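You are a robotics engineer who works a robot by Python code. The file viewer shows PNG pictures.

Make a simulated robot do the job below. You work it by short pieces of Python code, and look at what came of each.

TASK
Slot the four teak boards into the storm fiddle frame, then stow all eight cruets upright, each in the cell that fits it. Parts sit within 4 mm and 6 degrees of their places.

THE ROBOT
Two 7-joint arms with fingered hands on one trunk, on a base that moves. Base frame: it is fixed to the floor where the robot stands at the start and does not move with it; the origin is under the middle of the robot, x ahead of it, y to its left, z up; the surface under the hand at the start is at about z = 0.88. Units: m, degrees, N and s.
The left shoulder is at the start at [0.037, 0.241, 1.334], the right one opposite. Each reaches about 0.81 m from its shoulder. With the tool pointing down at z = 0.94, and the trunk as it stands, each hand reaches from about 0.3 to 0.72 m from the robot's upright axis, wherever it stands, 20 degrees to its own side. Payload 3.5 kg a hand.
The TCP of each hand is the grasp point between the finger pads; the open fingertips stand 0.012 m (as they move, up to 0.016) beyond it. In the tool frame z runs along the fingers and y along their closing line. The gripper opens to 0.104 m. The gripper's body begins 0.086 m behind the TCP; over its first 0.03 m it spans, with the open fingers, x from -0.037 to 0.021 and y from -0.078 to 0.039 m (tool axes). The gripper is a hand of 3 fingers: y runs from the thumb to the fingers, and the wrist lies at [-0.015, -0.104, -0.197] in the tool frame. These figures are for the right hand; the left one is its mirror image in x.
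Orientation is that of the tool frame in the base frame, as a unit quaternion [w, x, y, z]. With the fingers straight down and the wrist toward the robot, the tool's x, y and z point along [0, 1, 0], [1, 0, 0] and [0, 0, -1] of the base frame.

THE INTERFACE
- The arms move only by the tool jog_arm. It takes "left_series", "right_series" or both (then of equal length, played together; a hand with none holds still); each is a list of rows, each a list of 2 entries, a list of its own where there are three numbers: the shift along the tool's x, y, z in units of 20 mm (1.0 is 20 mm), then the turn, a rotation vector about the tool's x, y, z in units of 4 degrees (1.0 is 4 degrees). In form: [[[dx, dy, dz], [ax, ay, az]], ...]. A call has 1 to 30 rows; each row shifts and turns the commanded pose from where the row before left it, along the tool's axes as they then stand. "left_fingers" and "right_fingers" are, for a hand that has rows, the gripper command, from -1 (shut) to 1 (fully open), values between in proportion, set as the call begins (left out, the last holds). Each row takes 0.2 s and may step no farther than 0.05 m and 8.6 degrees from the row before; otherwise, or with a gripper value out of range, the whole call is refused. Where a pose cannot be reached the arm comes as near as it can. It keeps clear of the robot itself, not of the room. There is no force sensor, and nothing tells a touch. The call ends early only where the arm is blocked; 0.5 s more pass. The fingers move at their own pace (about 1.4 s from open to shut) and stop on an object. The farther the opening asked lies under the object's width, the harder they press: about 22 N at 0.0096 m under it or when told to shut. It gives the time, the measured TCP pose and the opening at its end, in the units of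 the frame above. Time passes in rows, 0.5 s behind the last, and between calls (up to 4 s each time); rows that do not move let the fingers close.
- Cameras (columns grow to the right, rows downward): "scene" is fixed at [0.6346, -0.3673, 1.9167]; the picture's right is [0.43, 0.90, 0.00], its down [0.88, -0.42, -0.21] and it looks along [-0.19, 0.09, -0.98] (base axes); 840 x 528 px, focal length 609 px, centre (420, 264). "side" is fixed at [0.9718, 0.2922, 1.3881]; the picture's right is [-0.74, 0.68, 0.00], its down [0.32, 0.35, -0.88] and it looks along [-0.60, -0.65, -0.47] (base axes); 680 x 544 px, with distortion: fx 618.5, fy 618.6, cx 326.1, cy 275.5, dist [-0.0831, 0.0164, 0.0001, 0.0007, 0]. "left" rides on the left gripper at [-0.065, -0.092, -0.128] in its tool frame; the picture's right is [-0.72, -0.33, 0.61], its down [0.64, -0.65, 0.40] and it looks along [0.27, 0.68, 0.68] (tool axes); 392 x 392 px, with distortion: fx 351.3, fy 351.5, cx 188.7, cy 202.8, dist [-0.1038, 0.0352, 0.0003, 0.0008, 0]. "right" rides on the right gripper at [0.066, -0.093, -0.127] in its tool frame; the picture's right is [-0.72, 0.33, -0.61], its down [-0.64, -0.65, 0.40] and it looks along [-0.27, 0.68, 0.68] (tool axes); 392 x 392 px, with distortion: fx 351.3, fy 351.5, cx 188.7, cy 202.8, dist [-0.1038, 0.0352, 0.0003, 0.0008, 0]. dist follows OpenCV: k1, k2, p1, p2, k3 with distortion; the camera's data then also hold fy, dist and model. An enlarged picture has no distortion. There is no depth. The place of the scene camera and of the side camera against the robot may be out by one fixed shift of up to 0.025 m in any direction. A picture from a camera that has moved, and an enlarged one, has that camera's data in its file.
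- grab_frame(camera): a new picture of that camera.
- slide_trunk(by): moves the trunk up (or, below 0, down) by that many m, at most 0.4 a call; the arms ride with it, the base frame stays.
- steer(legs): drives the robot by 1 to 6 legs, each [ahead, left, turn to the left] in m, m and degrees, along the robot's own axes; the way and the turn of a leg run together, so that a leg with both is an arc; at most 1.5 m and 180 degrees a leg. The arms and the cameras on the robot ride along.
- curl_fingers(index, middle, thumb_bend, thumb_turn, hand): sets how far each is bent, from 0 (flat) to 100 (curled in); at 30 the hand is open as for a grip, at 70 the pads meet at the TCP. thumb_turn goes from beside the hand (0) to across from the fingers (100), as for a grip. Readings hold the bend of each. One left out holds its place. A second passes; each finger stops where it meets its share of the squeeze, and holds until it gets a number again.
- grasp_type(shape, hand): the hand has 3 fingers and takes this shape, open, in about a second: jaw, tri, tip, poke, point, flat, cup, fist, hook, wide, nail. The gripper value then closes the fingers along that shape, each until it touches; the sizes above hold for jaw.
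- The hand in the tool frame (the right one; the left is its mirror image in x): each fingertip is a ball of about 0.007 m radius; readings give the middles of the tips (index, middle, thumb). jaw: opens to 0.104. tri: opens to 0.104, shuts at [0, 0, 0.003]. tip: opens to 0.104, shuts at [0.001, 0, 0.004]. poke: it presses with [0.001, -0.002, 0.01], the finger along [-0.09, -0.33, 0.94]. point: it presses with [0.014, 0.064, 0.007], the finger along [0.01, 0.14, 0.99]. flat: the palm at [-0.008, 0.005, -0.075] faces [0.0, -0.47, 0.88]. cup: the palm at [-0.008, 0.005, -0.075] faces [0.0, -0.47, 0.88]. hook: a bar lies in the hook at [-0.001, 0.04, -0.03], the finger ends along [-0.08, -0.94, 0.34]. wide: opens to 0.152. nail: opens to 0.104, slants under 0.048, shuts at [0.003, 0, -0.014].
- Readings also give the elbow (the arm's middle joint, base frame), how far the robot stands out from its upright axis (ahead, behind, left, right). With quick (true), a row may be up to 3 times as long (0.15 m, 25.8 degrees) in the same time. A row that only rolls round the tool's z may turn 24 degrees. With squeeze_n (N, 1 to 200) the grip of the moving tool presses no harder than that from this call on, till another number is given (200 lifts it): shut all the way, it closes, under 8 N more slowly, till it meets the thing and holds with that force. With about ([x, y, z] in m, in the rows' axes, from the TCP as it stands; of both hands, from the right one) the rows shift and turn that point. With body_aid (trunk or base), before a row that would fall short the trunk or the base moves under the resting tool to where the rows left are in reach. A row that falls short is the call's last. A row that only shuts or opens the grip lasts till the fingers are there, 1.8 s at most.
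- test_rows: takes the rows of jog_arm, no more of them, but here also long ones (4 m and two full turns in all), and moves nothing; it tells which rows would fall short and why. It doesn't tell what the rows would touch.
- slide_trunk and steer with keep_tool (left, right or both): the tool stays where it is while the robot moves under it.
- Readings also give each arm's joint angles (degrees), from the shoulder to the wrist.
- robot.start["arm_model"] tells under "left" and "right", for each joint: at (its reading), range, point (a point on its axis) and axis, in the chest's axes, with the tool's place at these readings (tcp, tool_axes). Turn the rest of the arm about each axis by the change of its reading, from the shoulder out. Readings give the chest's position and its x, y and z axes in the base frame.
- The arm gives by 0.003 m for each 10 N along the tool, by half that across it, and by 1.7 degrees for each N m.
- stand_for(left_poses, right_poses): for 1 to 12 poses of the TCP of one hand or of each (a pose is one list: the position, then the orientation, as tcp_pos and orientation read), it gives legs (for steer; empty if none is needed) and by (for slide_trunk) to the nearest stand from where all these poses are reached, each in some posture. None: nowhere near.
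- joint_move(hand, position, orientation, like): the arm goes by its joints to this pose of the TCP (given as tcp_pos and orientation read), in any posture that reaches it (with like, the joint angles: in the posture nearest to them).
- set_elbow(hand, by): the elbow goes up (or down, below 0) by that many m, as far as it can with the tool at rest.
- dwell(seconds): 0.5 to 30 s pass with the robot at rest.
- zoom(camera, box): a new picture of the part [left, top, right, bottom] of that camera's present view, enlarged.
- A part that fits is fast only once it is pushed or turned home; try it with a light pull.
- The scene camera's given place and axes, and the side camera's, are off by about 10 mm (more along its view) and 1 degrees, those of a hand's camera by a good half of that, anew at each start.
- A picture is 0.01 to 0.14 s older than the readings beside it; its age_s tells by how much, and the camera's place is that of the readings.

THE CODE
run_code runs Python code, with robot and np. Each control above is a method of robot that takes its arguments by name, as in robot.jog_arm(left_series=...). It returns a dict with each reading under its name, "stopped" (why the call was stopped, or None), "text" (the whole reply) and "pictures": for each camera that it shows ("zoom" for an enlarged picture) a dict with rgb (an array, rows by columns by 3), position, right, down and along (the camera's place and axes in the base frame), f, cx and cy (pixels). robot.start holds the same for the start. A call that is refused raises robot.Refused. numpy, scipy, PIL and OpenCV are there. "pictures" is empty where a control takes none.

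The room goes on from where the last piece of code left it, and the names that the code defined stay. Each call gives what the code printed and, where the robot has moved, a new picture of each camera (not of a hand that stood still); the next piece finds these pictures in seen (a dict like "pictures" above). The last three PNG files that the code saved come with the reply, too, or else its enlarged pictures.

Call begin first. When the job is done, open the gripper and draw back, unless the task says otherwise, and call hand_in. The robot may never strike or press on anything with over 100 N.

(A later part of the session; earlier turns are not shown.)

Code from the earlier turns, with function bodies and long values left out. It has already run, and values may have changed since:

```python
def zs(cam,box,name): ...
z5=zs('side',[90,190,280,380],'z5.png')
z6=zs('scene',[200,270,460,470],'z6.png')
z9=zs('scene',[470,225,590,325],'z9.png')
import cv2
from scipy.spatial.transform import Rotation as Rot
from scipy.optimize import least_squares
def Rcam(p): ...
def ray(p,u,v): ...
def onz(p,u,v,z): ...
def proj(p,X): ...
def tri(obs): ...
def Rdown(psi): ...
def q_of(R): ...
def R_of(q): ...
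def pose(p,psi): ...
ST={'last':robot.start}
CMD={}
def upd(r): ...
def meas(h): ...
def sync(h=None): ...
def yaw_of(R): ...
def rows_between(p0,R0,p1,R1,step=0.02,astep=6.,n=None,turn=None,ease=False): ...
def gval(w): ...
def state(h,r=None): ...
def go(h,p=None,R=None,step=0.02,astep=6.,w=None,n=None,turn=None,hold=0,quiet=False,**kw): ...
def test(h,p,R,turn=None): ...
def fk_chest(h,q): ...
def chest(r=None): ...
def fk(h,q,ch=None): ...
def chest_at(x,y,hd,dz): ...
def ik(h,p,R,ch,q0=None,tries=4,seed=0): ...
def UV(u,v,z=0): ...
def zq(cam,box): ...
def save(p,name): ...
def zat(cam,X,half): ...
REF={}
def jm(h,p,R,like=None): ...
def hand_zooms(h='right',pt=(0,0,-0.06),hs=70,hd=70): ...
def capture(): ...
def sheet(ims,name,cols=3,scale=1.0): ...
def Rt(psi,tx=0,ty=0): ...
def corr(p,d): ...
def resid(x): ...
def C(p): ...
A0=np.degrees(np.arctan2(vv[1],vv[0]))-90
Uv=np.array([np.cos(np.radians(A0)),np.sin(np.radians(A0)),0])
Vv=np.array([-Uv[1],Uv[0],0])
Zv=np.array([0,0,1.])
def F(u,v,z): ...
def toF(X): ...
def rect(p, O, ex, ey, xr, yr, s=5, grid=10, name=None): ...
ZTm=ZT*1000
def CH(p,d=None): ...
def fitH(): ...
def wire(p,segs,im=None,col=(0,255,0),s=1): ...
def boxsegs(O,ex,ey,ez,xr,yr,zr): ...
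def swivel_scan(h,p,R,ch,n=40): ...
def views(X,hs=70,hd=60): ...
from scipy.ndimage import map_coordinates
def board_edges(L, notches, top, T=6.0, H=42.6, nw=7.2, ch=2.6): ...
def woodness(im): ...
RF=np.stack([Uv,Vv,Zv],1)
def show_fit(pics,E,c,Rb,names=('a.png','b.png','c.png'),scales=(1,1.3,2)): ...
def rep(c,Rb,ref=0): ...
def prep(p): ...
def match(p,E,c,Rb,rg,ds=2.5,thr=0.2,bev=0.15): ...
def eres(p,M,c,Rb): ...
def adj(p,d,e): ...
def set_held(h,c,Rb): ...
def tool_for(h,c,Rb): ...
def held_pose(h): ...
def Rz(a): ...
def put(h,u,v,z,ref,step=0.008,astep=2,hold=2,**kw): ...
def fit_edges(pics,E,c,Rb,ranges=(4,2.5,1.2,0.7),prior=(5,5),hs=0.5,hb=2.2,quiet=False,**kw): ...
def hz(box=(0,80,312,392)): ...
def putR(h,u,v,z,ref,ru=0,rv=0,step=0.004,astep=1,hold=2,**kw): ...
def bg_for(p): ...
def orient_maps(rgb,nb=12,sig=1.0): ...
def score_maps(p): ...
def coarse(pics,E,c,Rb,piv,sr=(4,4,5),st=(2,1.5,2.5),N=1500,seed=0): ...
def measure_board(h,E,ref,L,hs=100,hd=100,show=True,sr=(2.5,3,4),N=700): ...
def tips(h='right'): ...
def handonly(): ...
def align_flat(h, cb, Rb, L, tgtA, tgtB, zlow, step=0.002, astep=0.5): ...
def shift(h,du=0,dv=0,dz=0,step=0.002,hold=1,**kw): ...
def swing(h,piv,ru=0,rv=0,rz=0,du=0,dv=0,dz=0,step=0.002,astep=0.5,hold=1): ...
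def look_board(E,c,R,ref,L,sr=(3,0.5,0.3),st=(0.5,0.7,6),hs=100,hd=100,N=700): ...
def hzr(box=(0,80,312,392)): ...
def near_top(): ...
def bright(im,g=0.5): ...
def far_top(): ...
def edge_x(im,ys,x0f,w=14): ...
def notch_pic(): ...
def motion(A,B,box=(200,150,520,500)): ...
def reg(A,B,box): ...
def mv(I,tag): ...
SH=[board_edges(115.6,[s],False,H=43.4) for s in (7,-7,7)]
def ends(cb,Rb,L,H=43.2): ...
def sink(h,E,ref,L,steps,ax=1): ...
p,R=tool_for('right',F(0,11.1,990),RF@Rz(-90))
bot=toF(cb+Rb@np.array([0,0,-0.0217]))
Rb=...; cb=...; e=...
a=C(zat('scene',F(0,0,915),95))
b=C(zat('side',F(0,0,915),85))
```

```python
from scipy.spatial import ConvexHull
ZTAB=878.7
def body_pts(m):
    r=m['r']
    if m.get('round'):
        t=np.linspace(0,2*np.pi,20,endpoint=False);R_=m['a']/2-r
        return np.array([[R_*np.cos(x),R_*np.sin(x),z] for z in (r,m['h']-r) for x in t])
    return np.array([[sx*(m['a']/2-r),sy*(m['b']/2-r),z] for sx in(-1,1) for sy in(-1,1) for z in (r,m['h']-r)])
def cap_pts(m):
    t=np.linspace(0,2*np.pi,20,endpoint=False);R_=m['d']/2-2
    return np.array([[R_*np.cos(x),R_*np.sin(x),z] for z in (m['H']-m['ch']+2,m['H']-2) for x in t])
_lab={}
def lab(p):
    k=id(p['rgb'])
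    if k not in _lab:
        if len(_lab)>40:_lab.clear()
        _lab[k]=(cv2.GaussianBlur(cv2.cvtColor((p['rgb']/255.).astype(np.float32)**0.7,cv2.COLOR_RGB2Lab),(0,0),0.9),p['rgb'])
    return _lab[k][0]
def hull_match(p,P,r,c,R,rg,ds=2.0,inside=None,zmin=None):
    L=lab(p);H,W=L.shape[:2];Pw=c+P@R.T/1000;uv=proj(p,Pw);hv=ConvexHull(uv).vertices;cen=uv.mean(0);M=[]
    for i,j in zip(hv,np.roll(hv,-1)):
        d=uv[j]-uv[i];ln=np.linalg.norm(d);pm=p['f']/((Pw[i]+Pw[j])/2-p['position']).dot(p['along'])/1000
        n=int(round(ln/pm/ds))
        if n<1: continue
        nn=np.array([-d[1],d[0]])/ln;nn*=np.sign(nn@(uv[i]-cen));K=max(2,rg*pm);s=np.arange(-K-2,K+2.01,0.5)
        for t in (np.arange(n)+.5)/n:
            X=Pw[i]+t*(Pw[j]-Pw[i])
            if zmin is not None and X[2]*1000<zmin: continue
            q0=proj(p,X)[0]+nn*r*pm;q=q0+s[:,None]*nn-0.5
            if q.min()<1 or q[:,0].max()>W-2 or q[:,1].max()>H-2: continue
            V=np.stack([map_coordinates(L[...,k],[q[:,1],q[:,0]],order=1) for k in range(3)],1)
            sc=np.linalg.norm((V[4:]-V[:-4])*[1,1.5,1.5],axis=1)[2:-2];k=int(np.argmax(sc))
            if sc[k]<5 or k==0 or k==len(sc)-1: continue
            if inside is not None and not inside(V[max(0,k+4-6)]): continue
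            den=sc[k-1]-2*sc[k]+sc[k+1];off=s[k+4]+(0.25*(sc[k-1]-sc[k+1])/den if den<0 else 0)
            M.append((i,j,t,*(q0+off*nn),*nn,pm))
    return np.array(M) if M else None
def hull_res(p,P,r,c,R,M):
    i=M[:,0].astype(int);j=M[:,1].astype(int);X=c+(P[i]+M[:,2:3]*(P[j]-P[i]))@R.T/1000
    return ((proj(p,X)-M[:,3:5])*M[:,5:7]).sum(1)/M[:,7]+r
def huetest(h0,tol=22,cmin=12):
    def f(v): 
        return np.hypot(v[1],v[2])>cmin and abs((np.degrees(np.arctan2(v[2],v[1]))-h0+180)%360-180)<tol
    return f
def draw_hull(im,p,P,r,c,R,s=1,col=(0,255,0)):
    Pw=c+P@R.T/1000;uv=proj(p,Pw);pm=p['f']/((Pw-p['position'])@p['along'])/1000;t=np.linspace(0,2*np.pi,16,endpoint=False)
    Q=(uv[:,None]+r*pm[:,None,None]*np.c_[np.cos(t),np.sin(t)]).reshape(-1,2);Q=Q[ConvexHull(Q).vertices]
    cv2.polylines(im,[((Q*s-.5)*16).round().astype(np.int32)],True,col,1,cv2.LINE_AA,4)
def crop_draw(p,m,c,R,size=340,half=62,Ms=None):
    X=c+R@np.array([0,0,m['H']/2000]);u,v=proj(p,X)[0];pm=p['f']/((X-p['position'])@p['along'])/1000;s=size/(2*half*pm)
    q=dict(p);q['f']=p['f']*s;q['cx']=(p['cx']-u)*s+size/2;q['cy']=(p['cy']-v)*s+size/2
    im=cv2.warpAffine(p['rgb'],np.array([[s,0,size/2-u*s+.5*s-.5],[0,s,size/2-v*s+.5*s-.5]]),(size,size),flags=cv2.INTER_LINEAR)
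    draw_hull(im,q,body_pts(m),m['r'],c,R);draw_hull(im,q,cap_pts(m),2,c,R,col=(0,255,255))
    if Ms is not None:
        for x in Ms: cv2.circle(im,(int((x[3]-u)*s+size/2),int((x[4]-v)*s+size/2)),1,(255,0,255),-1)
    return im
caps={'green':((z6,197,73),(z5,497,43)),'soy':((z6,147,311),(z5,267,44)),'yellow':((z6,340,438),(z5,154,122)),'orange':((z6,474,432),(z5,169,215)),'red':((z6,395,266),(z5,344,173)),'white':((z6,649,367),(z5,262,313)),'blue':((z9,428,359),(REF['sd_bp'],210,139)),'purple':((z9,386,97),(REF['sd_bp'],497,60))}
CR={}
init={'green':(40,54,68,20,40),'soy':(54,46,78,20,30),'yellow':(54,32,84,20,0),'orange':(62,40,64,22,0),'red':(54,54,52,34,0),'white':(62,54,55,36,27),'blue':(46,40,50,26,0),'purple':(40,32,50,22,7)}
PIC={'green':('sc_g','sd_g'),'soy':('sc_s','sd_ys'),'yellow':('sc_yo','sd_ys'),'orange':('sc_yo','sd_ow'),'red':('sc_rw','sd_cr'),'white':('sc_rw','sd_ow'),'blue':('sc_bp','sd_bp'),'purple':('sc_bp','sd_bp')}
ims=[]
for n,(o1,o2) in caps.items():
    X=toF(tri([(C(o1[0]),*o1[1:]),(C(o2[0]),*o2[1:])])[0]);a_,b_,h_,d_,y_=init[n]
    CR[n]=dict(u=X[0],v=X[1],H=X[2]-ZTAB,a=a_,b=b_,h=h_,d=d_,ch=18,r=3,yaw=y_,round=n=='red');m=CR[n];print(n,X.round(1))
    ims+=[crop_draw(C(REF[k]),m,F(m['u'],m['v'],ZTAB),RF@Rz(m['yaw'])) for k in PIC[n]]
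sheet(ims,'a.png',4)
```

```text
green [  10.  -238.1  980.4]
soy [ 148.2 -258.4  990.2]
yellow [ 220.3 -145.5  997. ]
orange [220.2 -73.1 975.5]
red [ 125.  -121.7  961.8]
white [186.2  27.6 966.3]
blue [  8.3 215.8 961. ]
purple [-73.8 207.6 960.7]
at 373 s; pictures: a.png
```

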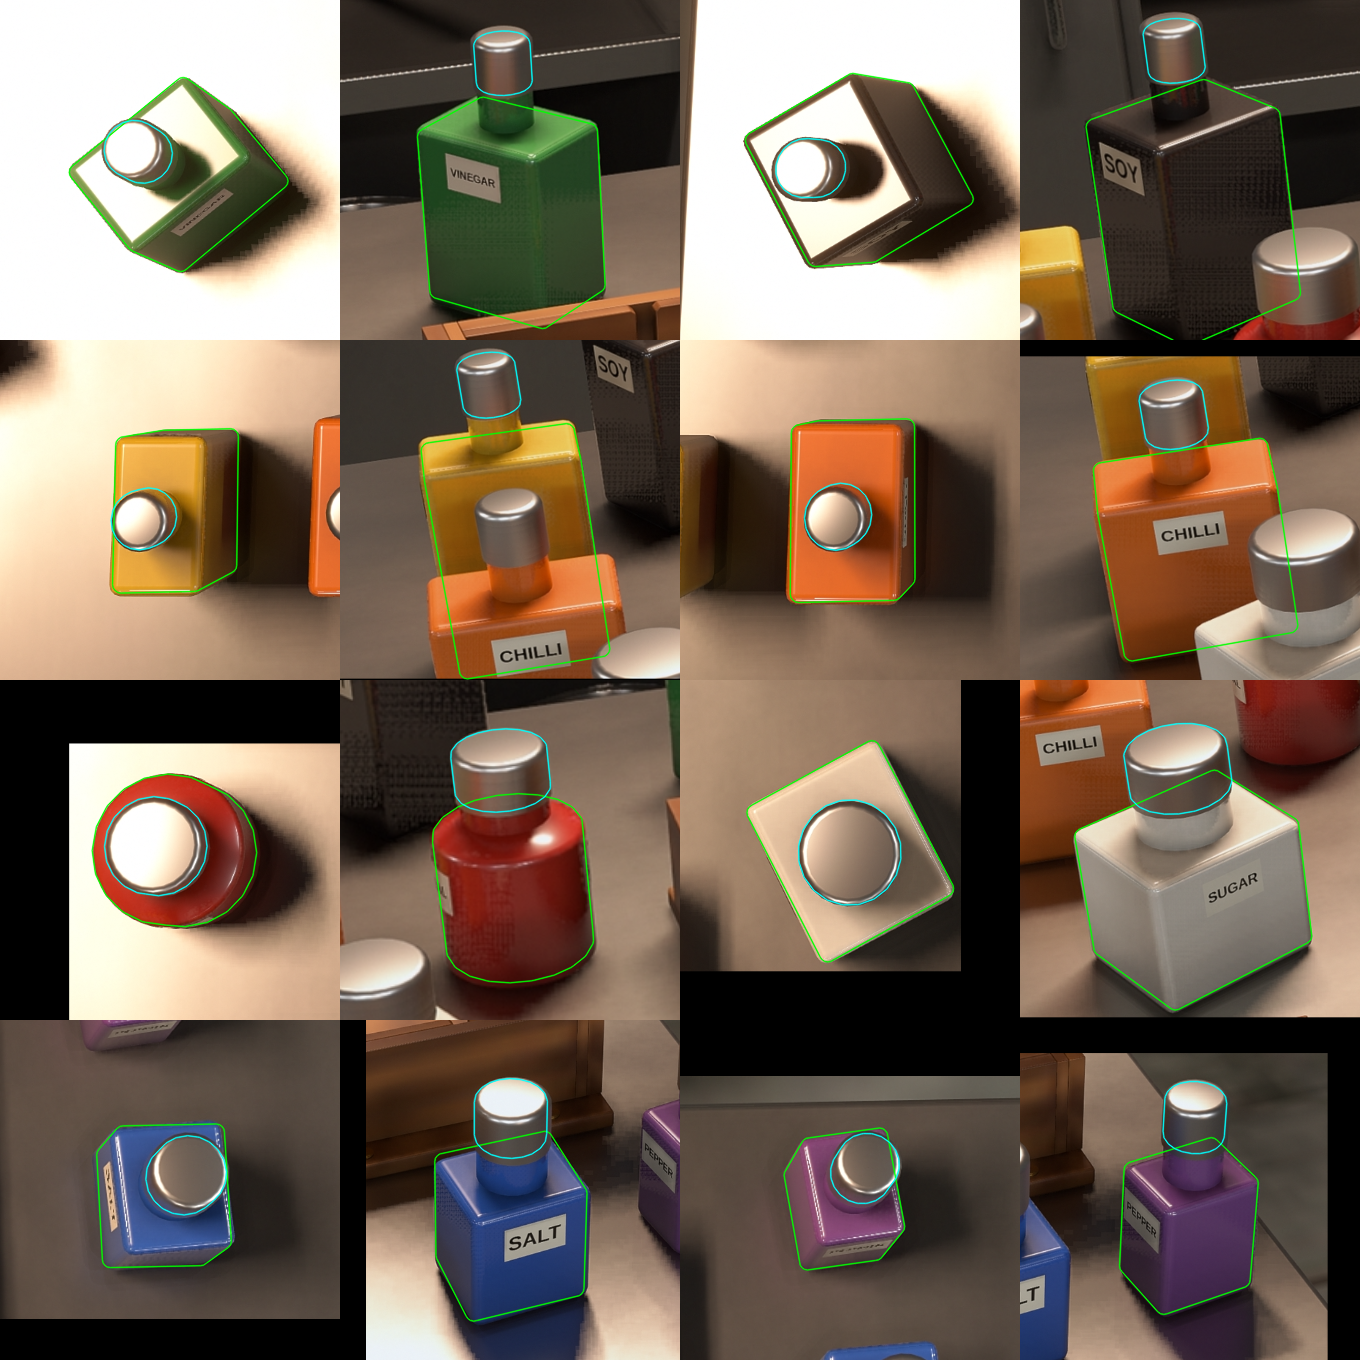

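```python
ims=[]
for n,m in CR.items():
    ps_=[C(REF[k]) for k in PIC[n]];keys=['u','v','yaw','a','b','h','H','d'];m['ch']=19;m['r']=2.5
    x0=np.array([m[k] for k in keys],float);xi=x0.copy()
    def mk(x): return dict(m,**dict(zip(keys,x)))
    for rg in (2,1.2,0.8):
        mm=mk(x0);c=F(mm['u'],mm['v'],ZTAB);R=RF@Rz(mm['yaw'])
        Ms=[(hull_match(p,body_pts(mm),mm['r'],c,R,rg,ds=1.5),hull_match(p,cap_pts(mm),2,c,R,rg,ds=1.5,zmin=ZTAB+mm['H']-14)) for p in ps_]
        def f(x):
            mm=mk(x);c=F(mm['u'],mm['v'],ZTAB);R=RF@Rz(mm['yaw']);r=[]
            for p,(M1,M2) in zip(ps_,Ms):
                if M1 is not None:r.append(hull_res(p,body_pts(mm),mm['r'],c,R,M1))
                if M2 is not None:r.append(hull_res(p,cap_pts(mm),2,c,R,M2))
            return np.r_[np.concatenate(r),(x-xi)*0.02]
        o=least_squares(f,x0,loss='cauchy',f_scale=0.2);x0=o.x
    m.update(zip(keys,[float(x) for x in x0]));print(n,{k:round(m[k],1) for k in keys},np.median(np.abs(o.fun)).round(2))
    ims+=[crop_draw(p,m,F(m['u'],m['v'],ZTAB),RF@Rz(m['yaw']),Ms=M[0]) for p,M in zip(ps_,Ms)]
sheet(ims,'a.png',4)
```

```text
green {'u': 10.5, 'v': -237.3, 'yaw': 39.1, 'a': 40.6, 'b': 54.2, 'h': 69.6, 'H': 103.7, 'd': 22.0} 0.11
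soy {'u': 148.4, 'v': -258.3, 'yaw': 29.7, 'a': 54.0, 'b': 46.9, 'h': 79.4, 'H': 113.5, 'd': 22.1} 0.1
yellow {'u': 220.8, 'v': -145.2, 'yaw': -1.2, 'a': 54.8, 'b': 32.5, 'h': 85.8, 'H': 119.9, 'd': 20.0} 0.08
orange {'u': 220.6, 'v': -73.4, 'yaw': -1.7, 'a': 62.9, 'b': 40.8, 'h': 63.6, 'H': 98.0, 'd': 22.1} 0.07
red {'u': 125.3, 'v': -120.9, 'yaw': 0.5, 'a': 55.4, 'b': 54.0, 'h': 51.1, 'H': 83.7, 'd': 34.1} 0.09
white {'u': 186.6, 'v': 27.7, 'yaw': 25.9, 'a': 62.7, 'b': 54.8, 'h': 53.8, 'H': 87.8, 'd': 36.3} 0.08
blue {'u': 8.0, 'v': 215.8, 'yaw': 3.6, 'a': 46.5, 'b': 41.1, 'h': 47.9, 'H': 82.1, 'd': 27.6} 0.12
purple {'u': -74.2, 'v': 207.6, 'yaw': 7.0, 'a': 39.3, 'b': 33.2, 'h': 47.6, 'H': 82.2, 'd': 22.9} 0.14
at 373 s; pictures: a.png
```

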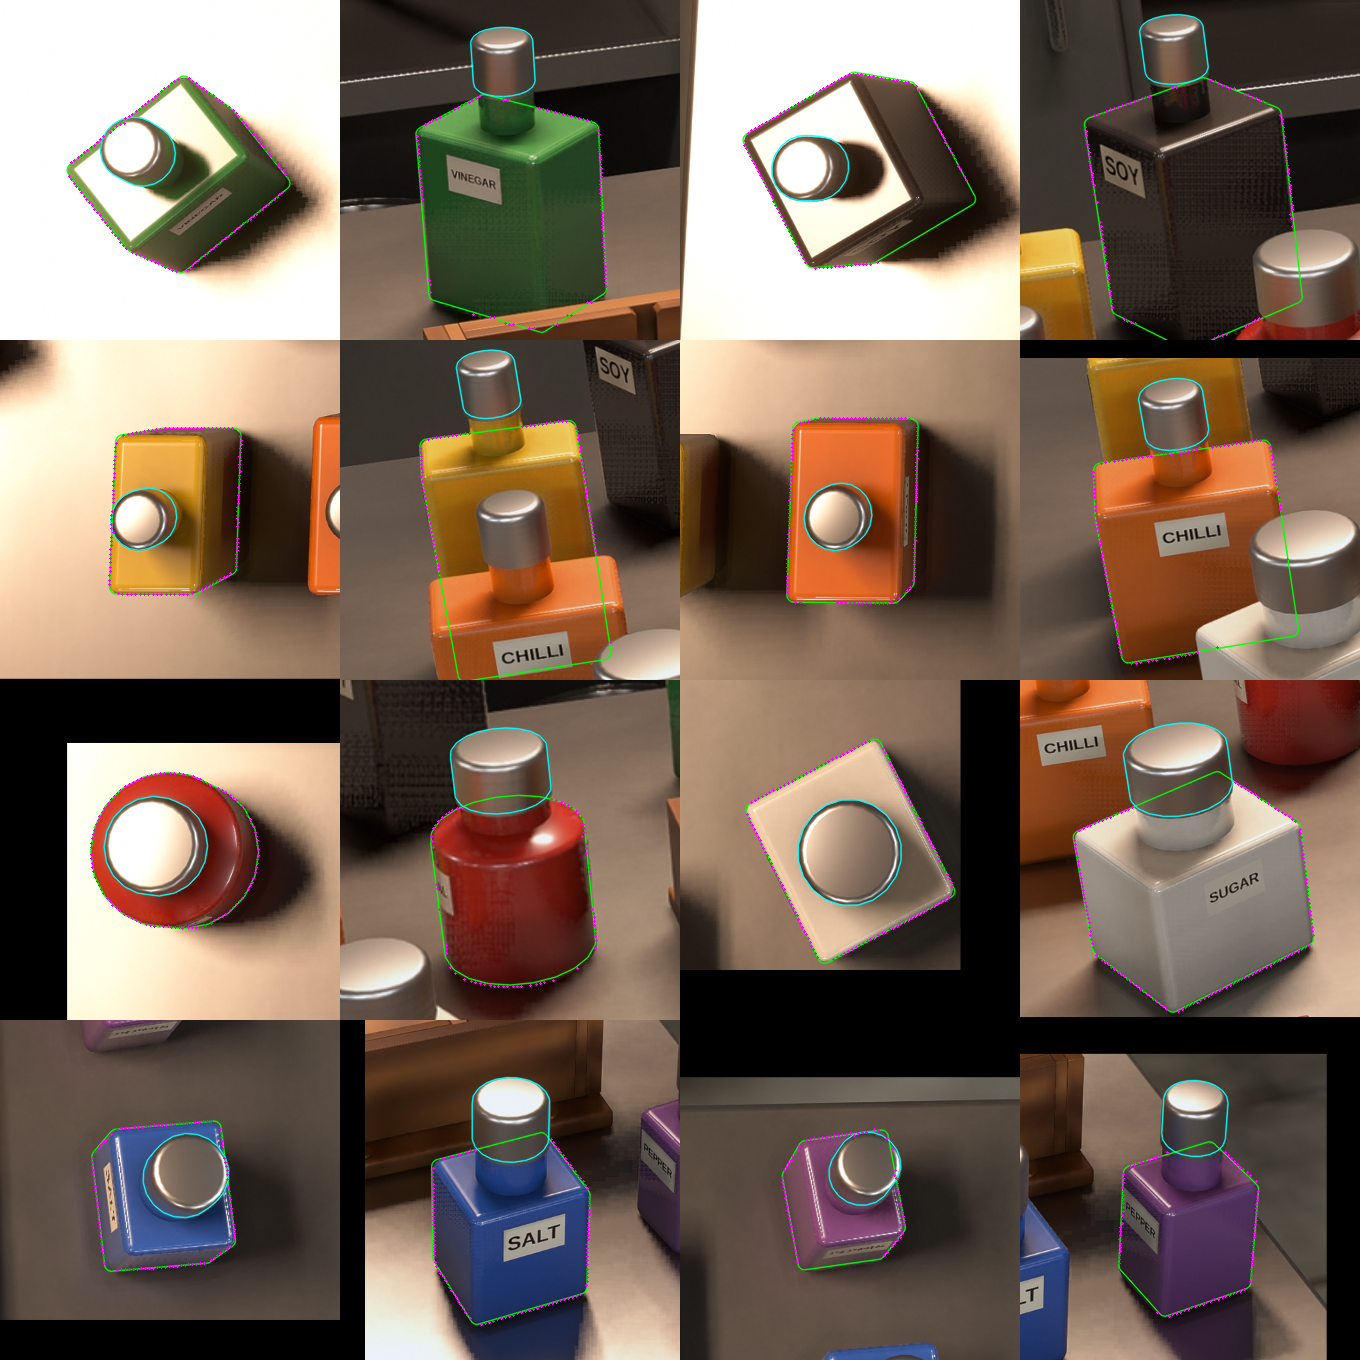

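```python
CELL={'purple':(-31.8,31.9,0),'blue':(-31.8,-89.2,90),'orange':(-31.8,-25.3,90),'green':(-31.8,85.0,0),'soy':(25.2,-89.2,0),'white':(25.2,-25.3,90),'yellow':(25.2,31.9,0),'red':(25.2,85.0,0)}
CR['purple'].update(a=40.8,b=32.8);CR['soy'].update(a=54.4,b=46.6);CR['green'].update(b=54.5,a=40.8);CR['red'].update(a=55.0)
ZFL=886.5
def pick_pose(n,psi,depth=6.5):
    m=CR[n];R=Rdown(psi);rr=m['d']/2+7;oy=(rr-np.sqrt(rr**2-8.9**2))/2
    return F(m['u'],m['v'],ZTAB+m['H']-depth)-R@np.array([-2.0,oy,0])/1000,R
def pick(n,psi,sq=12,zsafe=1050,lift=None):
    m=CR[n];p,R=pick_pose(n,psi);w=(m['d']+16)/1000
    go('right',np.r_[p[:2],zsafe/1000],R,step=0.025,astep=6,w=w,quiet=True)
    go('right',p+[0,0,0.028],step=0.015,hold=1,quiet=True)
    err=(meas('right')[0]-CMD['right'][0])*1000;print('err above',err.round(1),ST['last']['right_grip_width'])
    if np.abs(err).max()>4: print('OFF');return
    go('right',p,step=0.007,hold=1,quiet=True)
    go('right',w=(m['d']+4)/1000,hold=2,quiet=True)
    go('right',w=0.0,hold=6,squeeze_n=sq);tips()
    set_held('right',F(m['u'],m['v'],ZTAB),RF@Rz(m['yaw']))
    shift('right',0,0,12,step=0.004,hold=0)
    shift('right',0,0,lift or 50,step=0.012,hold=1);tips()
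def fit_cruet(n,pics,c,R,piv,ranges=(4,2.5,1.5,0.9),sr=(4,4,4),st=(1.5,1.5,1.5),inside=None,hb=2.0,zmin=None):
    m=CR[n];P=body_pts(m);x=np.zeros(9);sg=np.r_[st,sr]
    def ps(x): Rr=Rot.from_rotvec(RF@np.radians(x[3:6])).as_matrix();return piv+Rr@(c-piv)+RF@x[:3]/1000,Rr@R
    for rg in ranges:
        cc,RR=ps(x);Ms=[hull_match(p,P,m['r'],cc+(x[6:]/1000 if p.get('hand') else 0),RR,rg,ds=1.5,inside=inside,zmin=zmin) for p in pics]
        def f(x):
            cc,RR=ps(x)
            return np.concatenate([hull_res(p,P,m['r'],cc+(x[6:]/1000 if p.get('hand') else 0),RR,M) for p,M in zip(pics,Ms) if M is not None]+[np.tile(x[:6]/sg,4)*0.1,np.tile(x[6:],6)*0.1])
        bd=np.r_[np.full(6,np.inf),np.full(3,hb)]
        o=least_squares(f,x,loss='cauchy',f_scale=max(0.2,rg/5),bounds=(-bd,bd));x=o.x
    cc,RR=ps(x);cnt=[]
    for p,M in zip(pics,Ms):
        cnt.append((0,0) if M is None else (int((np.abs(hull_res(p,P,m['r'],cc+(x[6:]/1000 if p.get('hand') else 0),RR,M))<0.4).sum()),len(M)))
    print('fit',cnt,'dx',x[:6].round(1),'hs',x[6:].round(1))
    return cc,RR,Ms,x[6:]/1000
def cam_at(cam,X,half_mm=75):
    p=C(seen[cam] if cam in seen else robot.start['pictures'][cam]);u,v=proj(p,X)[0];pm=p['f']/((X-p['position'])@p['along'])/1000
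    H,W=p['rgb'].shape[:2];hh=half_mm*pm;hw=hh*W/H;u=np.clip(u,hw,W-hw);v=np.clip(v,hh,H-hh)
    return C(zq(cam,[u-hw,v-hh,u+hw,v+hh]))
HUE={}
for n,m in CR.items():
    p=C(REF[PIC[n][1]]);q=proj(p,F(m['u'],m['v'],ZTAB+m['h']-22))[0].astype(int);V=np.median(lab(p)[q[1]-25:q[1]+25,q[0]-25:q[0]+25].reshape(-1,3),0);HUE[n]=np.degrees(np.arctan2(V[2],V[1]));print(n,V.round(0),round(HUE[n]))
def measure_cruet(n,ref,name='a.png',zmin=None,**kw):
    m=CR[n];c,R=held_pose('right');X=c+R@np.array([0,0,m['H']/2000])
    pics=[cam_at('scene',X),cam_at('side',X),hz((40,170,262,392))]
    ins=None if n in('white','soy') else huetest(HUE[n],tol=18 if n in('orange','yellow','red') else 35,cmin=25 if n in('orange','yellow','red') else 10)
    cc,RR,Ms,sh=fit_cruet(n,pics,c,R,CMD['right'][0],inside=ins,zmin=zmin,**kw);e=rep(cc,RR,ref)
    sheet([crop_draw(p,m,cc+(sh if p.get('hand') else 0),RR,size=500,half=66 if not p.get('hand') else 55,Ms=M) for p,M in zip(pics,Ms)],name,3)
    set_held('right',cc,RR);return cc,RR,e
p,R=pick_pose('purple',A0+7);test('right',p+[0,0,0.08],R)
pick('purple',A0+7)
cc,RR,e=measure_cruet('purple',7)
```

```text
green [ 42. -20.  19.] 137
soy [25.  3.  6.] 58
yellow [65.  4. 10.] 68
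orange [66.  0.  7.] 86
red [39. 36. 24.] 34
white [68.  1.  6.] 80
blue [ 42.   6. -31.] -79
purple [ 41.  21. -19.] -41
every row is in reach
right fingertips at the last pose, as now bent (base frame): [[0.503, -0.123, 1.03], [0.498, -0.14, 1.03], [0.468, -0.119, 1.031]]
err above [-0.4  2.9 -0.2] 0.0376
right t 382.5 pos [ 0.4844 -0.125   0.9544] yaw -16.10 tilt [-0.05  0.25] err mm [-0.5  0.5  0. ] w 0.0001 J [71.5, 36.9, -111.3, 128.1, 16.7, -75.8, 94.9] stopped None
   tips [[0.0061, 0.0025, 0.0039], [-0.0106, 0.0021, 0.0027], [-0.001, -0.0041, 0.0018]] 0.0001 [71.0, 72.0, 71.0, 100.0]
   tips [[0.0061, 0.0025, 0.0039], [-0.0106, 0.0021, 0.0027], [-0.001, -0.0041, 0.0018]] 0.0001 [71.0, 72.0, 71.0, 100.0]
fit [(0, 0), (0, 0), (0, 0)] dx [0. 0. 0. 0. 0. 0.] hs [0. 0. 0.]
centre [-74.25 207.57 940.7 ] rot about u,v,z [0.   0.   0.01]
at 385 s; pictures: scene, right, side, a.png
```

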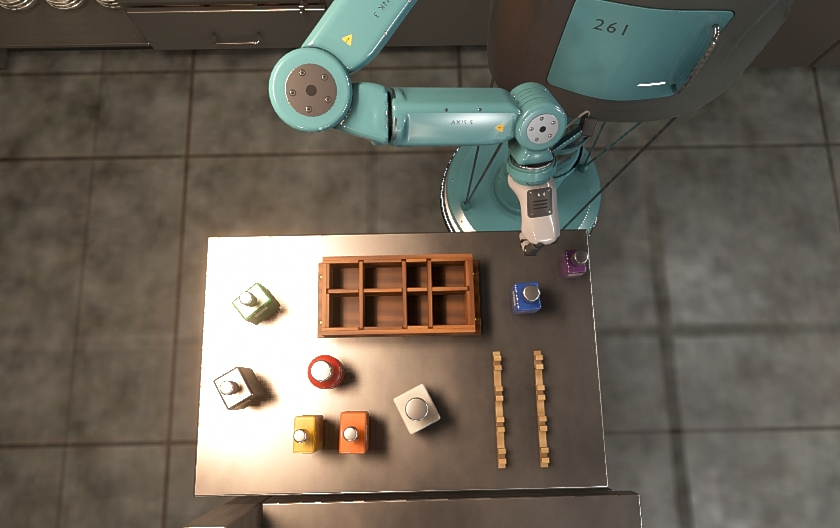

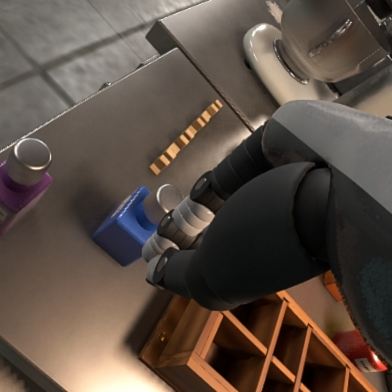

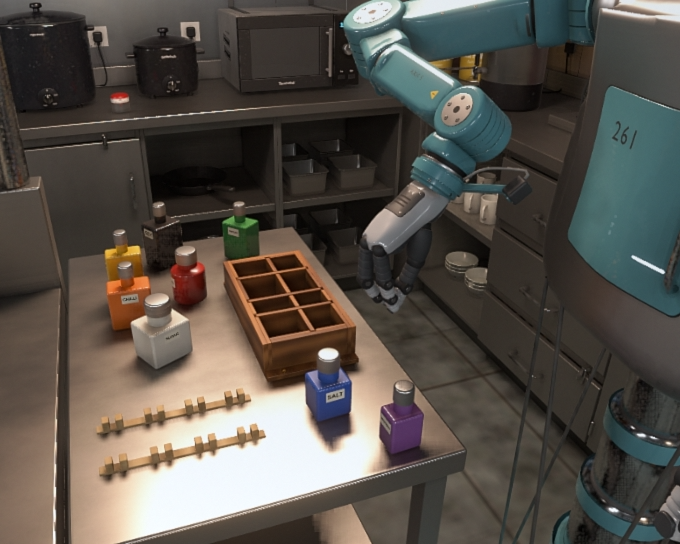

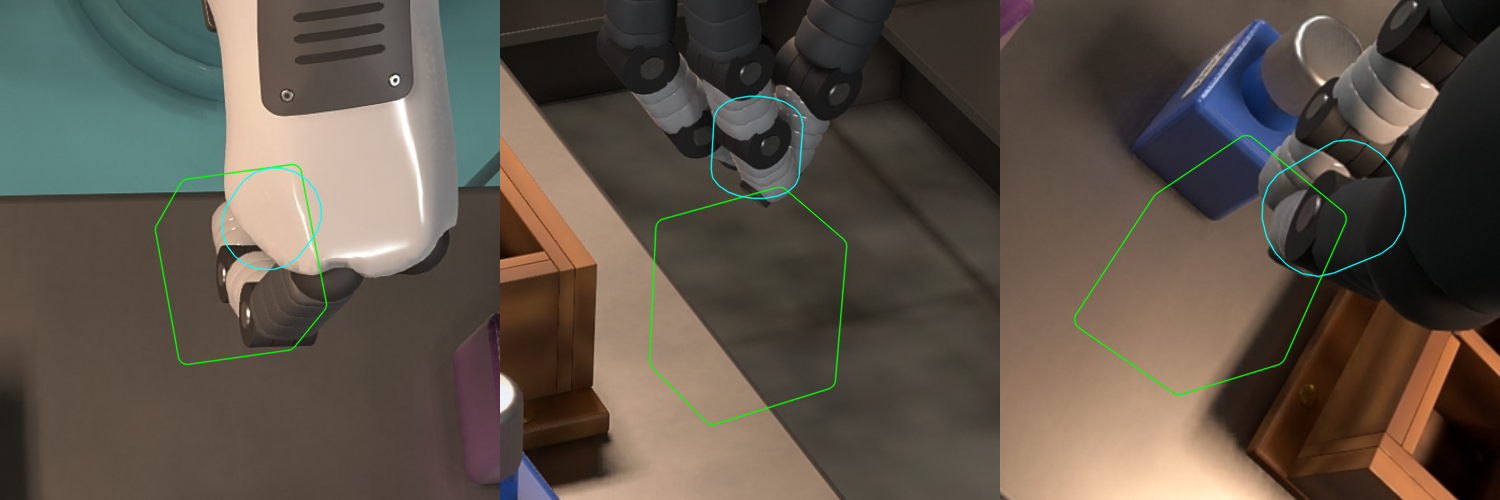

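```python
def locate(n,u,v,yaw,name='a.png',z=ZTAB,ranges=(4,2.5,1.5,0.9)):
    m=CR[n];c=F(u,v,z);R=RF@Rz(yaw);X=c+Zv*m['H']/2000;pics=[cam_at('scene',X),cam_at('side',X)]
    cc,RR,Ms,_=fit_cruet(n,pics,c,R,c,ranges=ranges,sr=(0.3,0.3,8),st=(5,5,0.3));e=rep(cc,RR,yaw)
    sheet([crop_draw(p,m,cc,RR,size=500,half=70,Ms=M) for p,M in zip(pics,Ms)],name,2)
    x=toF(cc);return x[0],x[1],yaw+e[2]
X,e_=tri([(C(seen['scene']),581,257),(C(seen['side']),404,386)]);X=toF(X);print(X,e_)
u,v,y=locate('purple',X[0],X[1],10);print(u,v,y)
```

```text
[-49.7195 300.3356 960.2937] [0.0004 0.0004]
fit [(72, 82), (53, 91)] dx [-0.5  0.3 -0.5 -0.3  0.4 -7.2] hs [0. 0. 0.]
centre [-50.18 300.59 878.18] rot about u,v,z [-0.3   0.41 -7.17]
-50.17896708846057 300.59257550564 2.826367285998211
at 385 s; pictures: a.png
```

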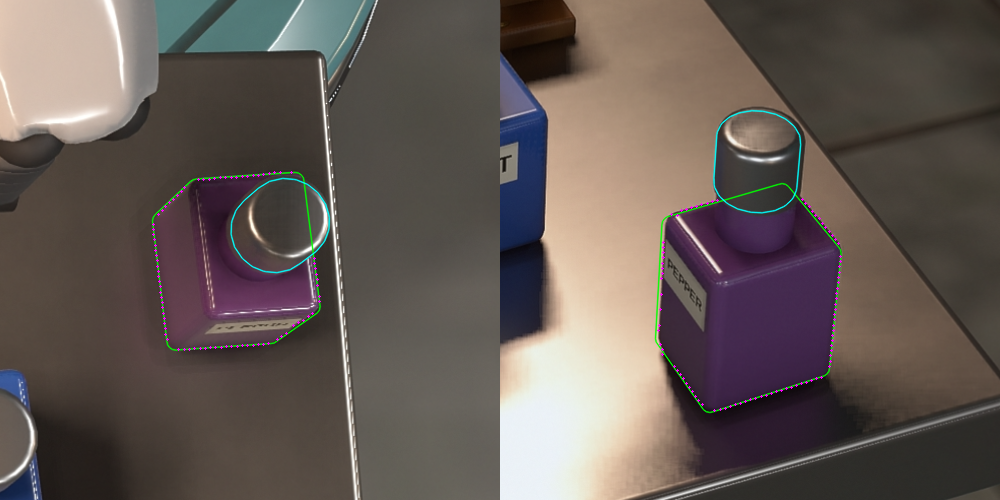

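```python
CR['purple'].update(u=u,v=v,yaw=y)
def body_pose(n,k,depth=7):
    # k: tool yaw relative to the cruet's own yaw (0, 90, ...)
    m=CR[n];R=Rdown(A0+m['yaw']+k);wd=m['a'] if (k%180==0 or m.get('round')) else m['b']
    return F(m['u'],m['v'],ZTAB+m['h']-depth+3.3)+R@np.array([2.2,0,0])/1000,R,wd
def grip_body(n,k,depth=7,zsafe=1030,sq=7):
    m=CR[n];p,R,wd=body_pose(n,k,depth)
    r=go('right',np.r_[p[:2],zsafe/1000],R,step=0.025,astep=6,w=(wd+16)/1000,quiet=True)
    if r['stopped']: return
    go('right',np.r_[p[:2],(ZTAB+m['h']+22)/1000],step=0.015,hold=1,quiet=True)
    err=(meas('right')[0]-CMD['right'][0])*1000;print('err above',err.round(1),ST['last']['right_grip_width'])
    if np.abs(err).max()>4: print('OFF');return
    go('right',p,step=0.007,hold=1,quiet=True)
    go('right',w=(wd+4)/1000,hold=2,quiet=True)
    go('right',w=0.0,hold=6,squeeze_n=sq);tips()
    set_held('right',F(m['u'],m['v'],ZTAB),RF@Rz(m['yaw']))
shift('right',0,0,20,step=0.01)
p,R,wd=body_pose('purple',90);test('right',np.r_[p[:2],1.03],R)
grip_body('purple',90)
cc,RR,e=measure_cruet('purple',y)
```

```text
every row is in reach
right fingertips at the last pose, as now bent (base frame): [[0.537, -0.045, 1.027], [0.553, -0.053, 1.028], [0.541, -0.054, 1.029]]
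err above [0.1 0.7 0.5] 0.0487
right t 395.3 pos [ 0.5411 -0.0498  0.9247] yaw 69.85 tilt [0.36 0.05] err mm [-0.7  0.9  2.1] w 0.0292 J [81.9, 21.1, -118.6, 92.4, 107.6, -26.8, -46.0] stopped None
   tips [[0.0052, 0.0214, 0.004], [-0.0113, 0.0211, 0.004], [0.0005, -0.0226, 0.0026]] 0.0292 [60.0, 60.0, 58.0, 100.0]
fit [(15, 15), (52, 70), (25, 29)] dx [-0.9 -0.2 -0.5  0.4 -1.  -0.8] hs [ 0.8 -2.  -1.5]
centre [-50.33 300.65 878.21] rot about u,v,z [ 0.39 -0.98 -0.82]
at 395 s; pictures: scene, right, side, a.png
```

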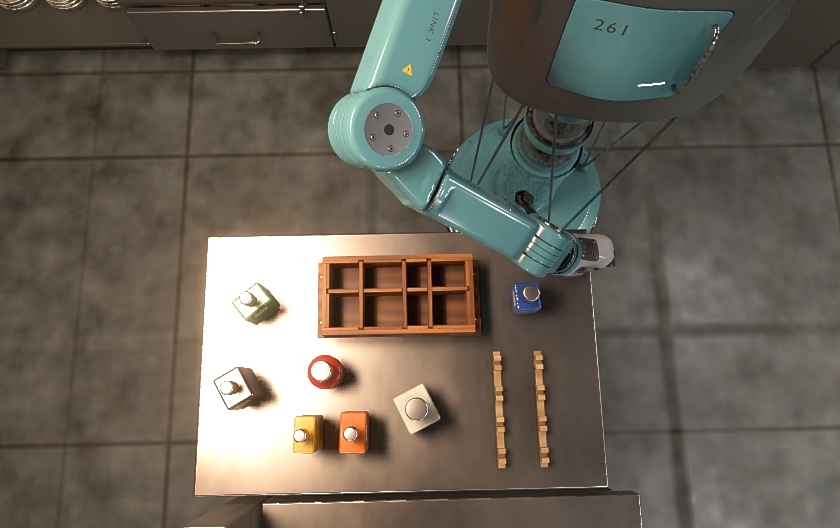

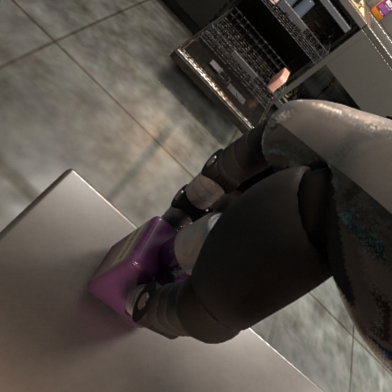

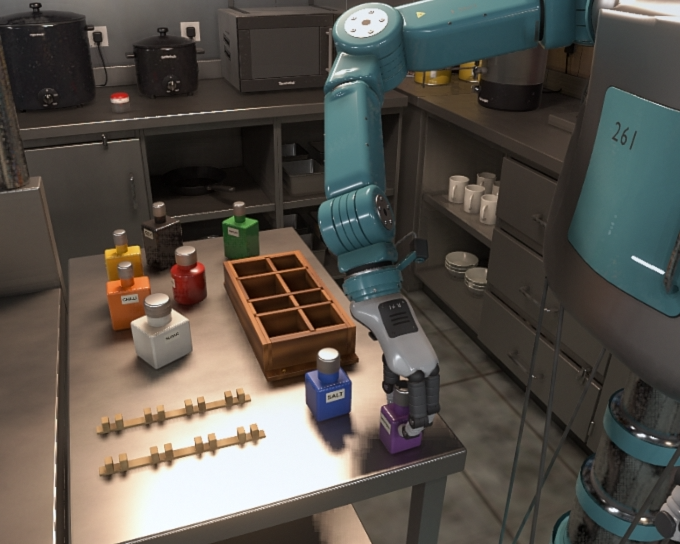

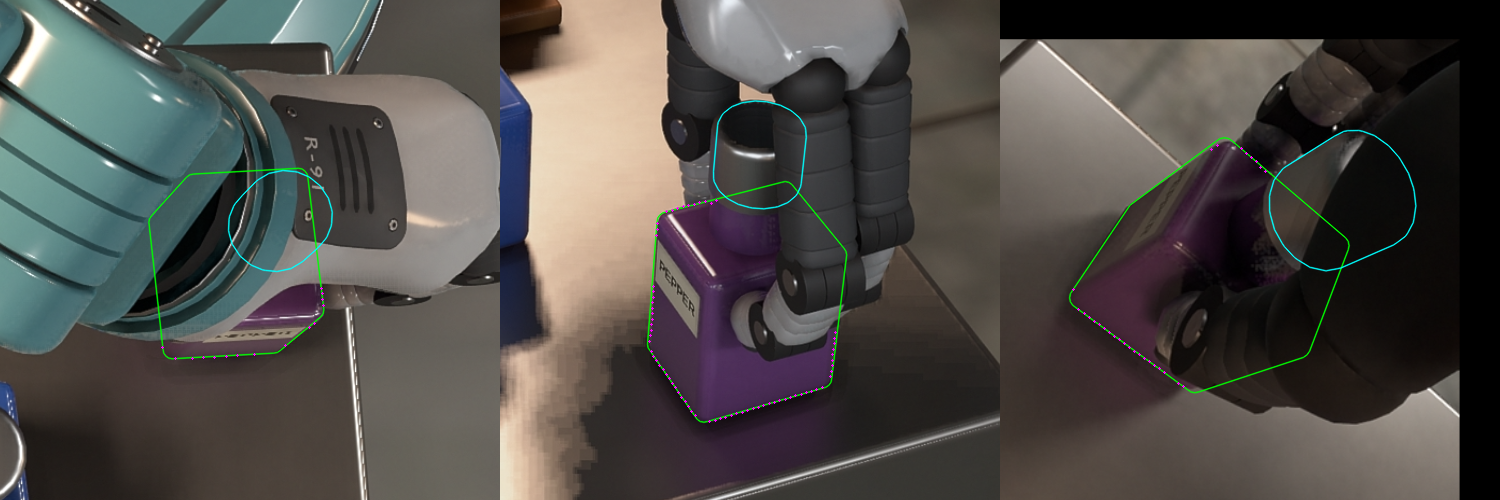

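```python
set_held('right',F(u,v,ZTAB),RF@Rz(y))
go('right',hold=2,squeeze_n=11,quiet=True)
shift('right',0,0,8,step=0.003,hold=0);shift('right',0,-25,3,step=0.006);tips()
cc,RR,e=measure_cruet('purple',y)
if abs(toF(cc)[2]-ZTAB-11)<2.5:
    shift('right',0,0,95,step=0.012,hold=0)
    cu,cv_,cy=CELL['purple']
    p,R=tool_for('right',F(cu,cv_,985),RF@Rz(cy));go('right',p,R,step=0.018,astep=3,quiet=True)
    putR('right',cu,cv_,940,cy,step=0.01)
    cc,RR,e=measure_cruet('purple',cy,name='b.png')
```

```text
tips [[0.0051, 0.0201, 0.004], [-0.011, 0.0202, 0.0041], [0.0005, -0.0226, 0.0026]] 0.0282 [60.0, 60.0, 58.0, 100.0]
fit [(17, 17), (45, 69), (31, 33)] dx [-0.4 -0.  -1.2 -1.2 -1.3 -0.7] hs [ 2. -2. -2.]
centre [-49.59 274.61 888.52] rot about u,v,z [-1.19 -1.27 -0.68]
right t 405.1 pos [ 0.4553 -0.3047  0.9863] yaw 67.84 tilt [1.35 0.9 ] err mm [1.  0.6 1.2] w 0.0282 J [84.7, 57.0, -108.3, 87.5, 129.3, -56.7, -87.1] stopped None
fit [(8, 8), (60, 68), (7, 7)] dx [ 0.8  1.2  0.7 -0.7  1.1 -2.4] hs [-0.5 -1.7 -1.5]
centre [-31.81  32.52 940.67] rot about u,v,z [-0.68  1.05 -2.38]
at 405 s; pictures: scene, right, side, a.png, b.png
```

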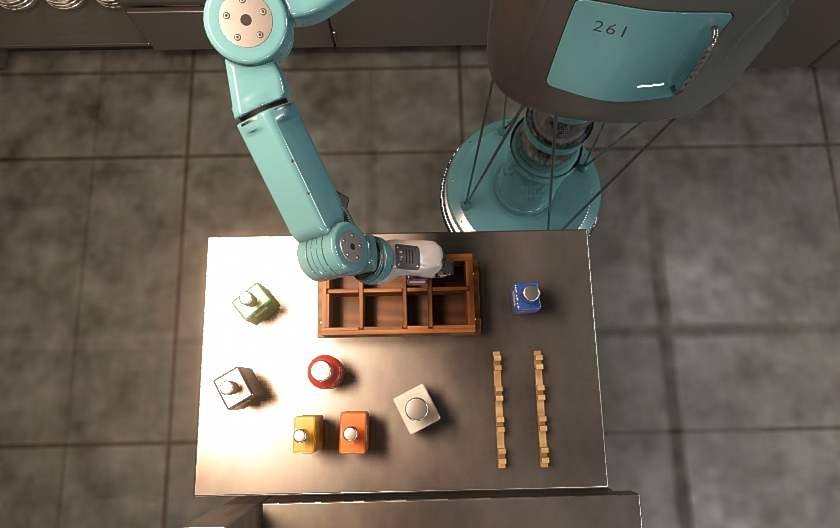

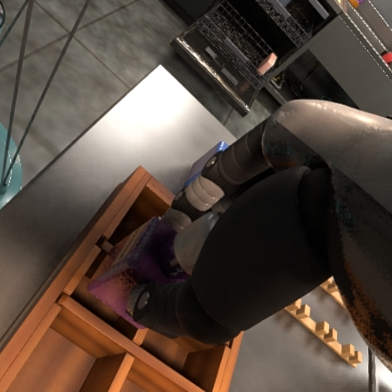

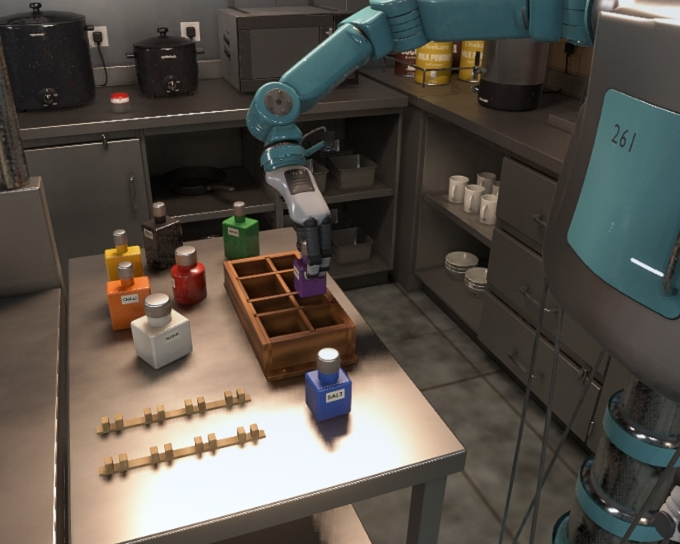

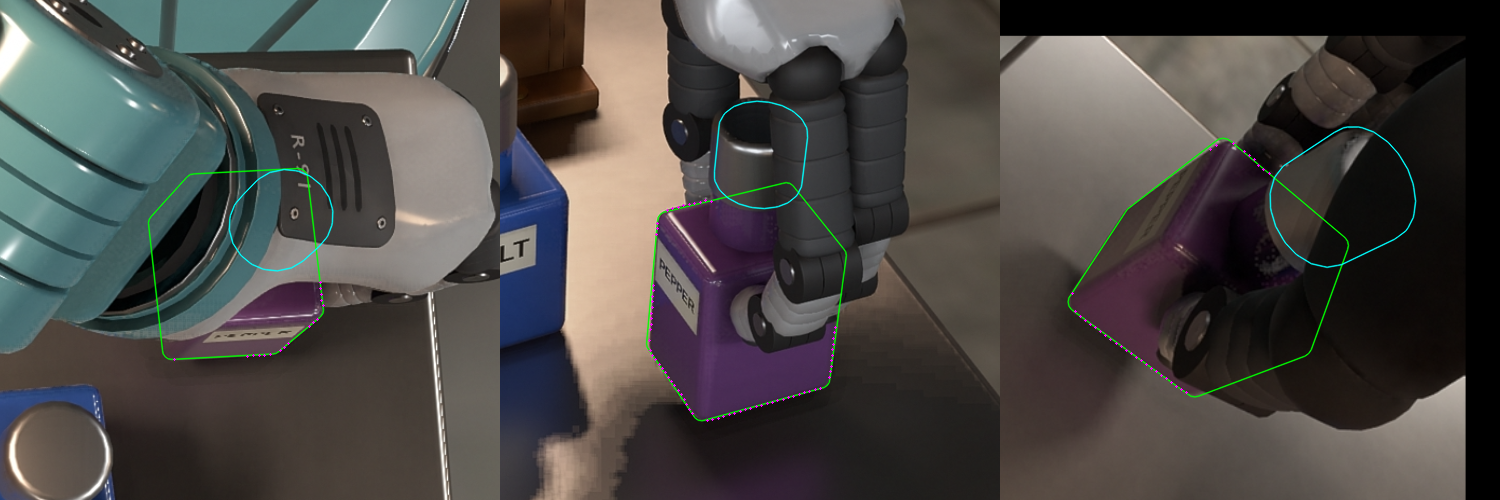

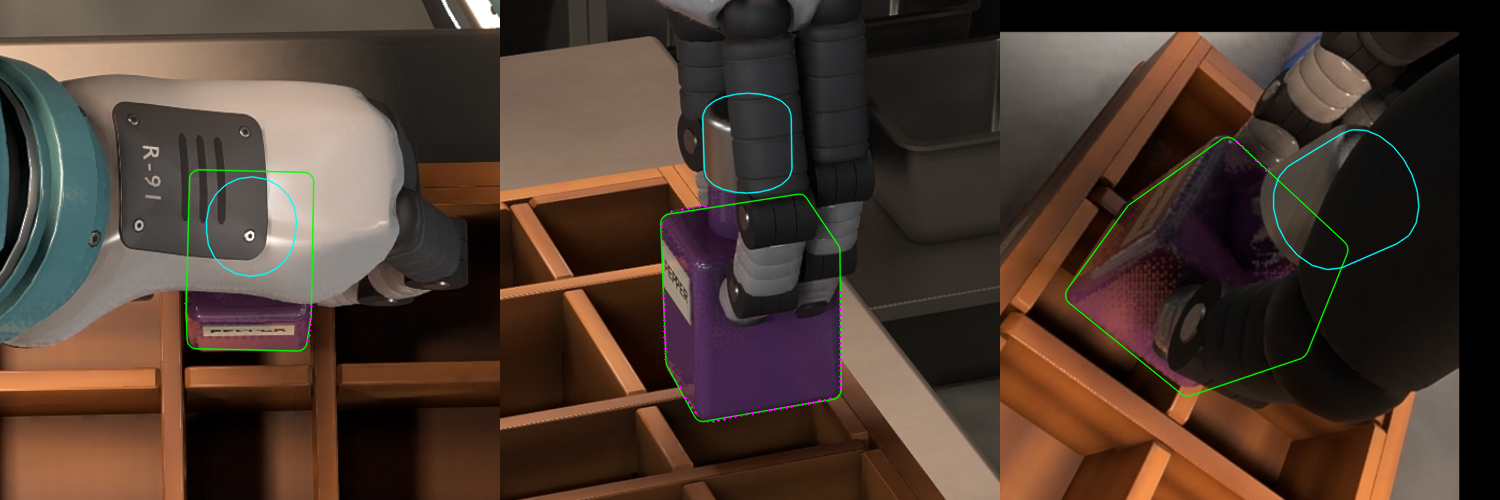

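```python
putR('right',-31.8,31.9,933,0)
tips()
cc,RR,e=measure_cruet('purple',0)
```

```text
right t 406.2 pos [ 0.4532 -0.306   0.9794] yaw 69.97 tilt [ 1.93 -0.92] err mm [0.1 0.2 2. ] w 0.0282 J [82.6, 57.0, -107.2, 86.3, 130.2, -57.0, -91.7] stopped None
   tips [[0.0051, 0.0201, 0.004], [-0.011, 0.0202, 0.0041], [0.0005, -0.0227, 0.0026]] 0.0282 [60.0, 60.0, 58.0, 100.0]
fit [(13, 14), (57, 69), (7, 7)] dx [ 0.1 -0.2 -0.2  0.7  0.1 -0. ] hs [-1. -1. -2.]
centre [-31.77  32.25 932.83] rot about u,v,z [ 0.71  0.15 -0.02]
at 406 s; pictures: scene, right, side, a.png
```

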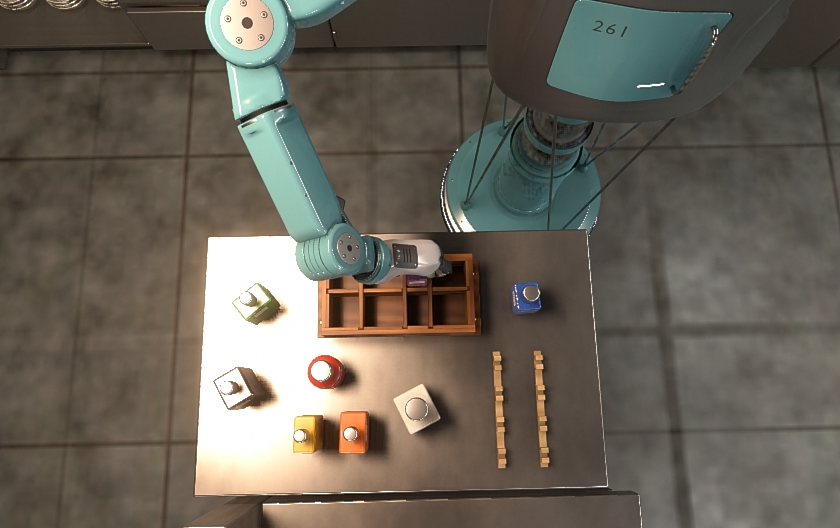

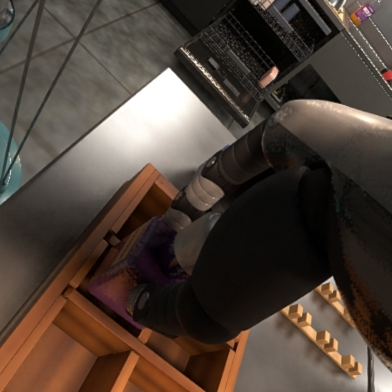

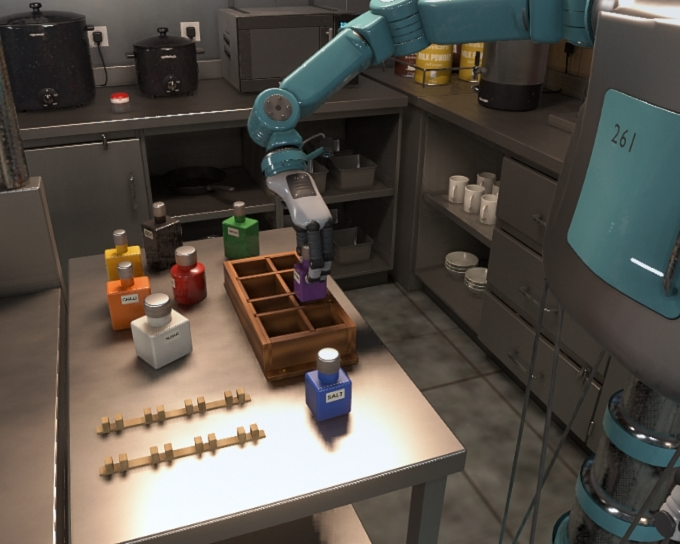

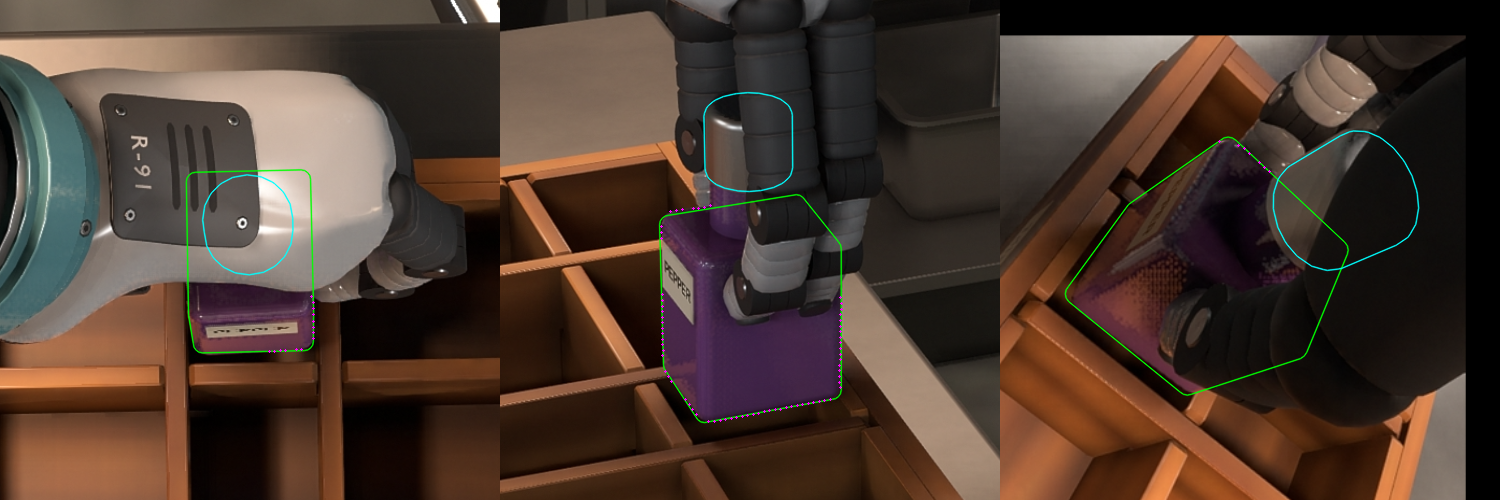

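```python
putR('right',-31.8,31.9,932,0,quiet=True)
putR('right',-31.8,31.9,924,0,step=0.002)
tips()
cc,RR,e=measure_cruet('purple',0,zmin=0.932)
```

```text
right t 408.2 pos [ 0.4536 -0.3038  0.9698] yaw 69.97 tilt [ 1.07 -0.54] err mm [0.5 2.1 1.2] w 0.0282 J [81.8, 56.4, -107.4, 86.0, 129.2, -56.1, -91.4] stopped None
   tips [[0.0051, 0.0201, 0.004], [-0.011, 0.0202, 0.0041], [0.0005, -0.0227, 0.0026]] 0.0282 [60.0, 60.0, 58.0, 100.0]
fit [(8, 20), (58, 62), (29, 29)] dx [-1.2 -1.9  1.1  1.  -1.1 -0.3] hs [-2. -2. -2.]
centre [-32.15  30.75 925.16] rot about u,v,z [ 0.98 -1.05 -0.35]
at 408 s; pictures: scene, right, side, a.png
```

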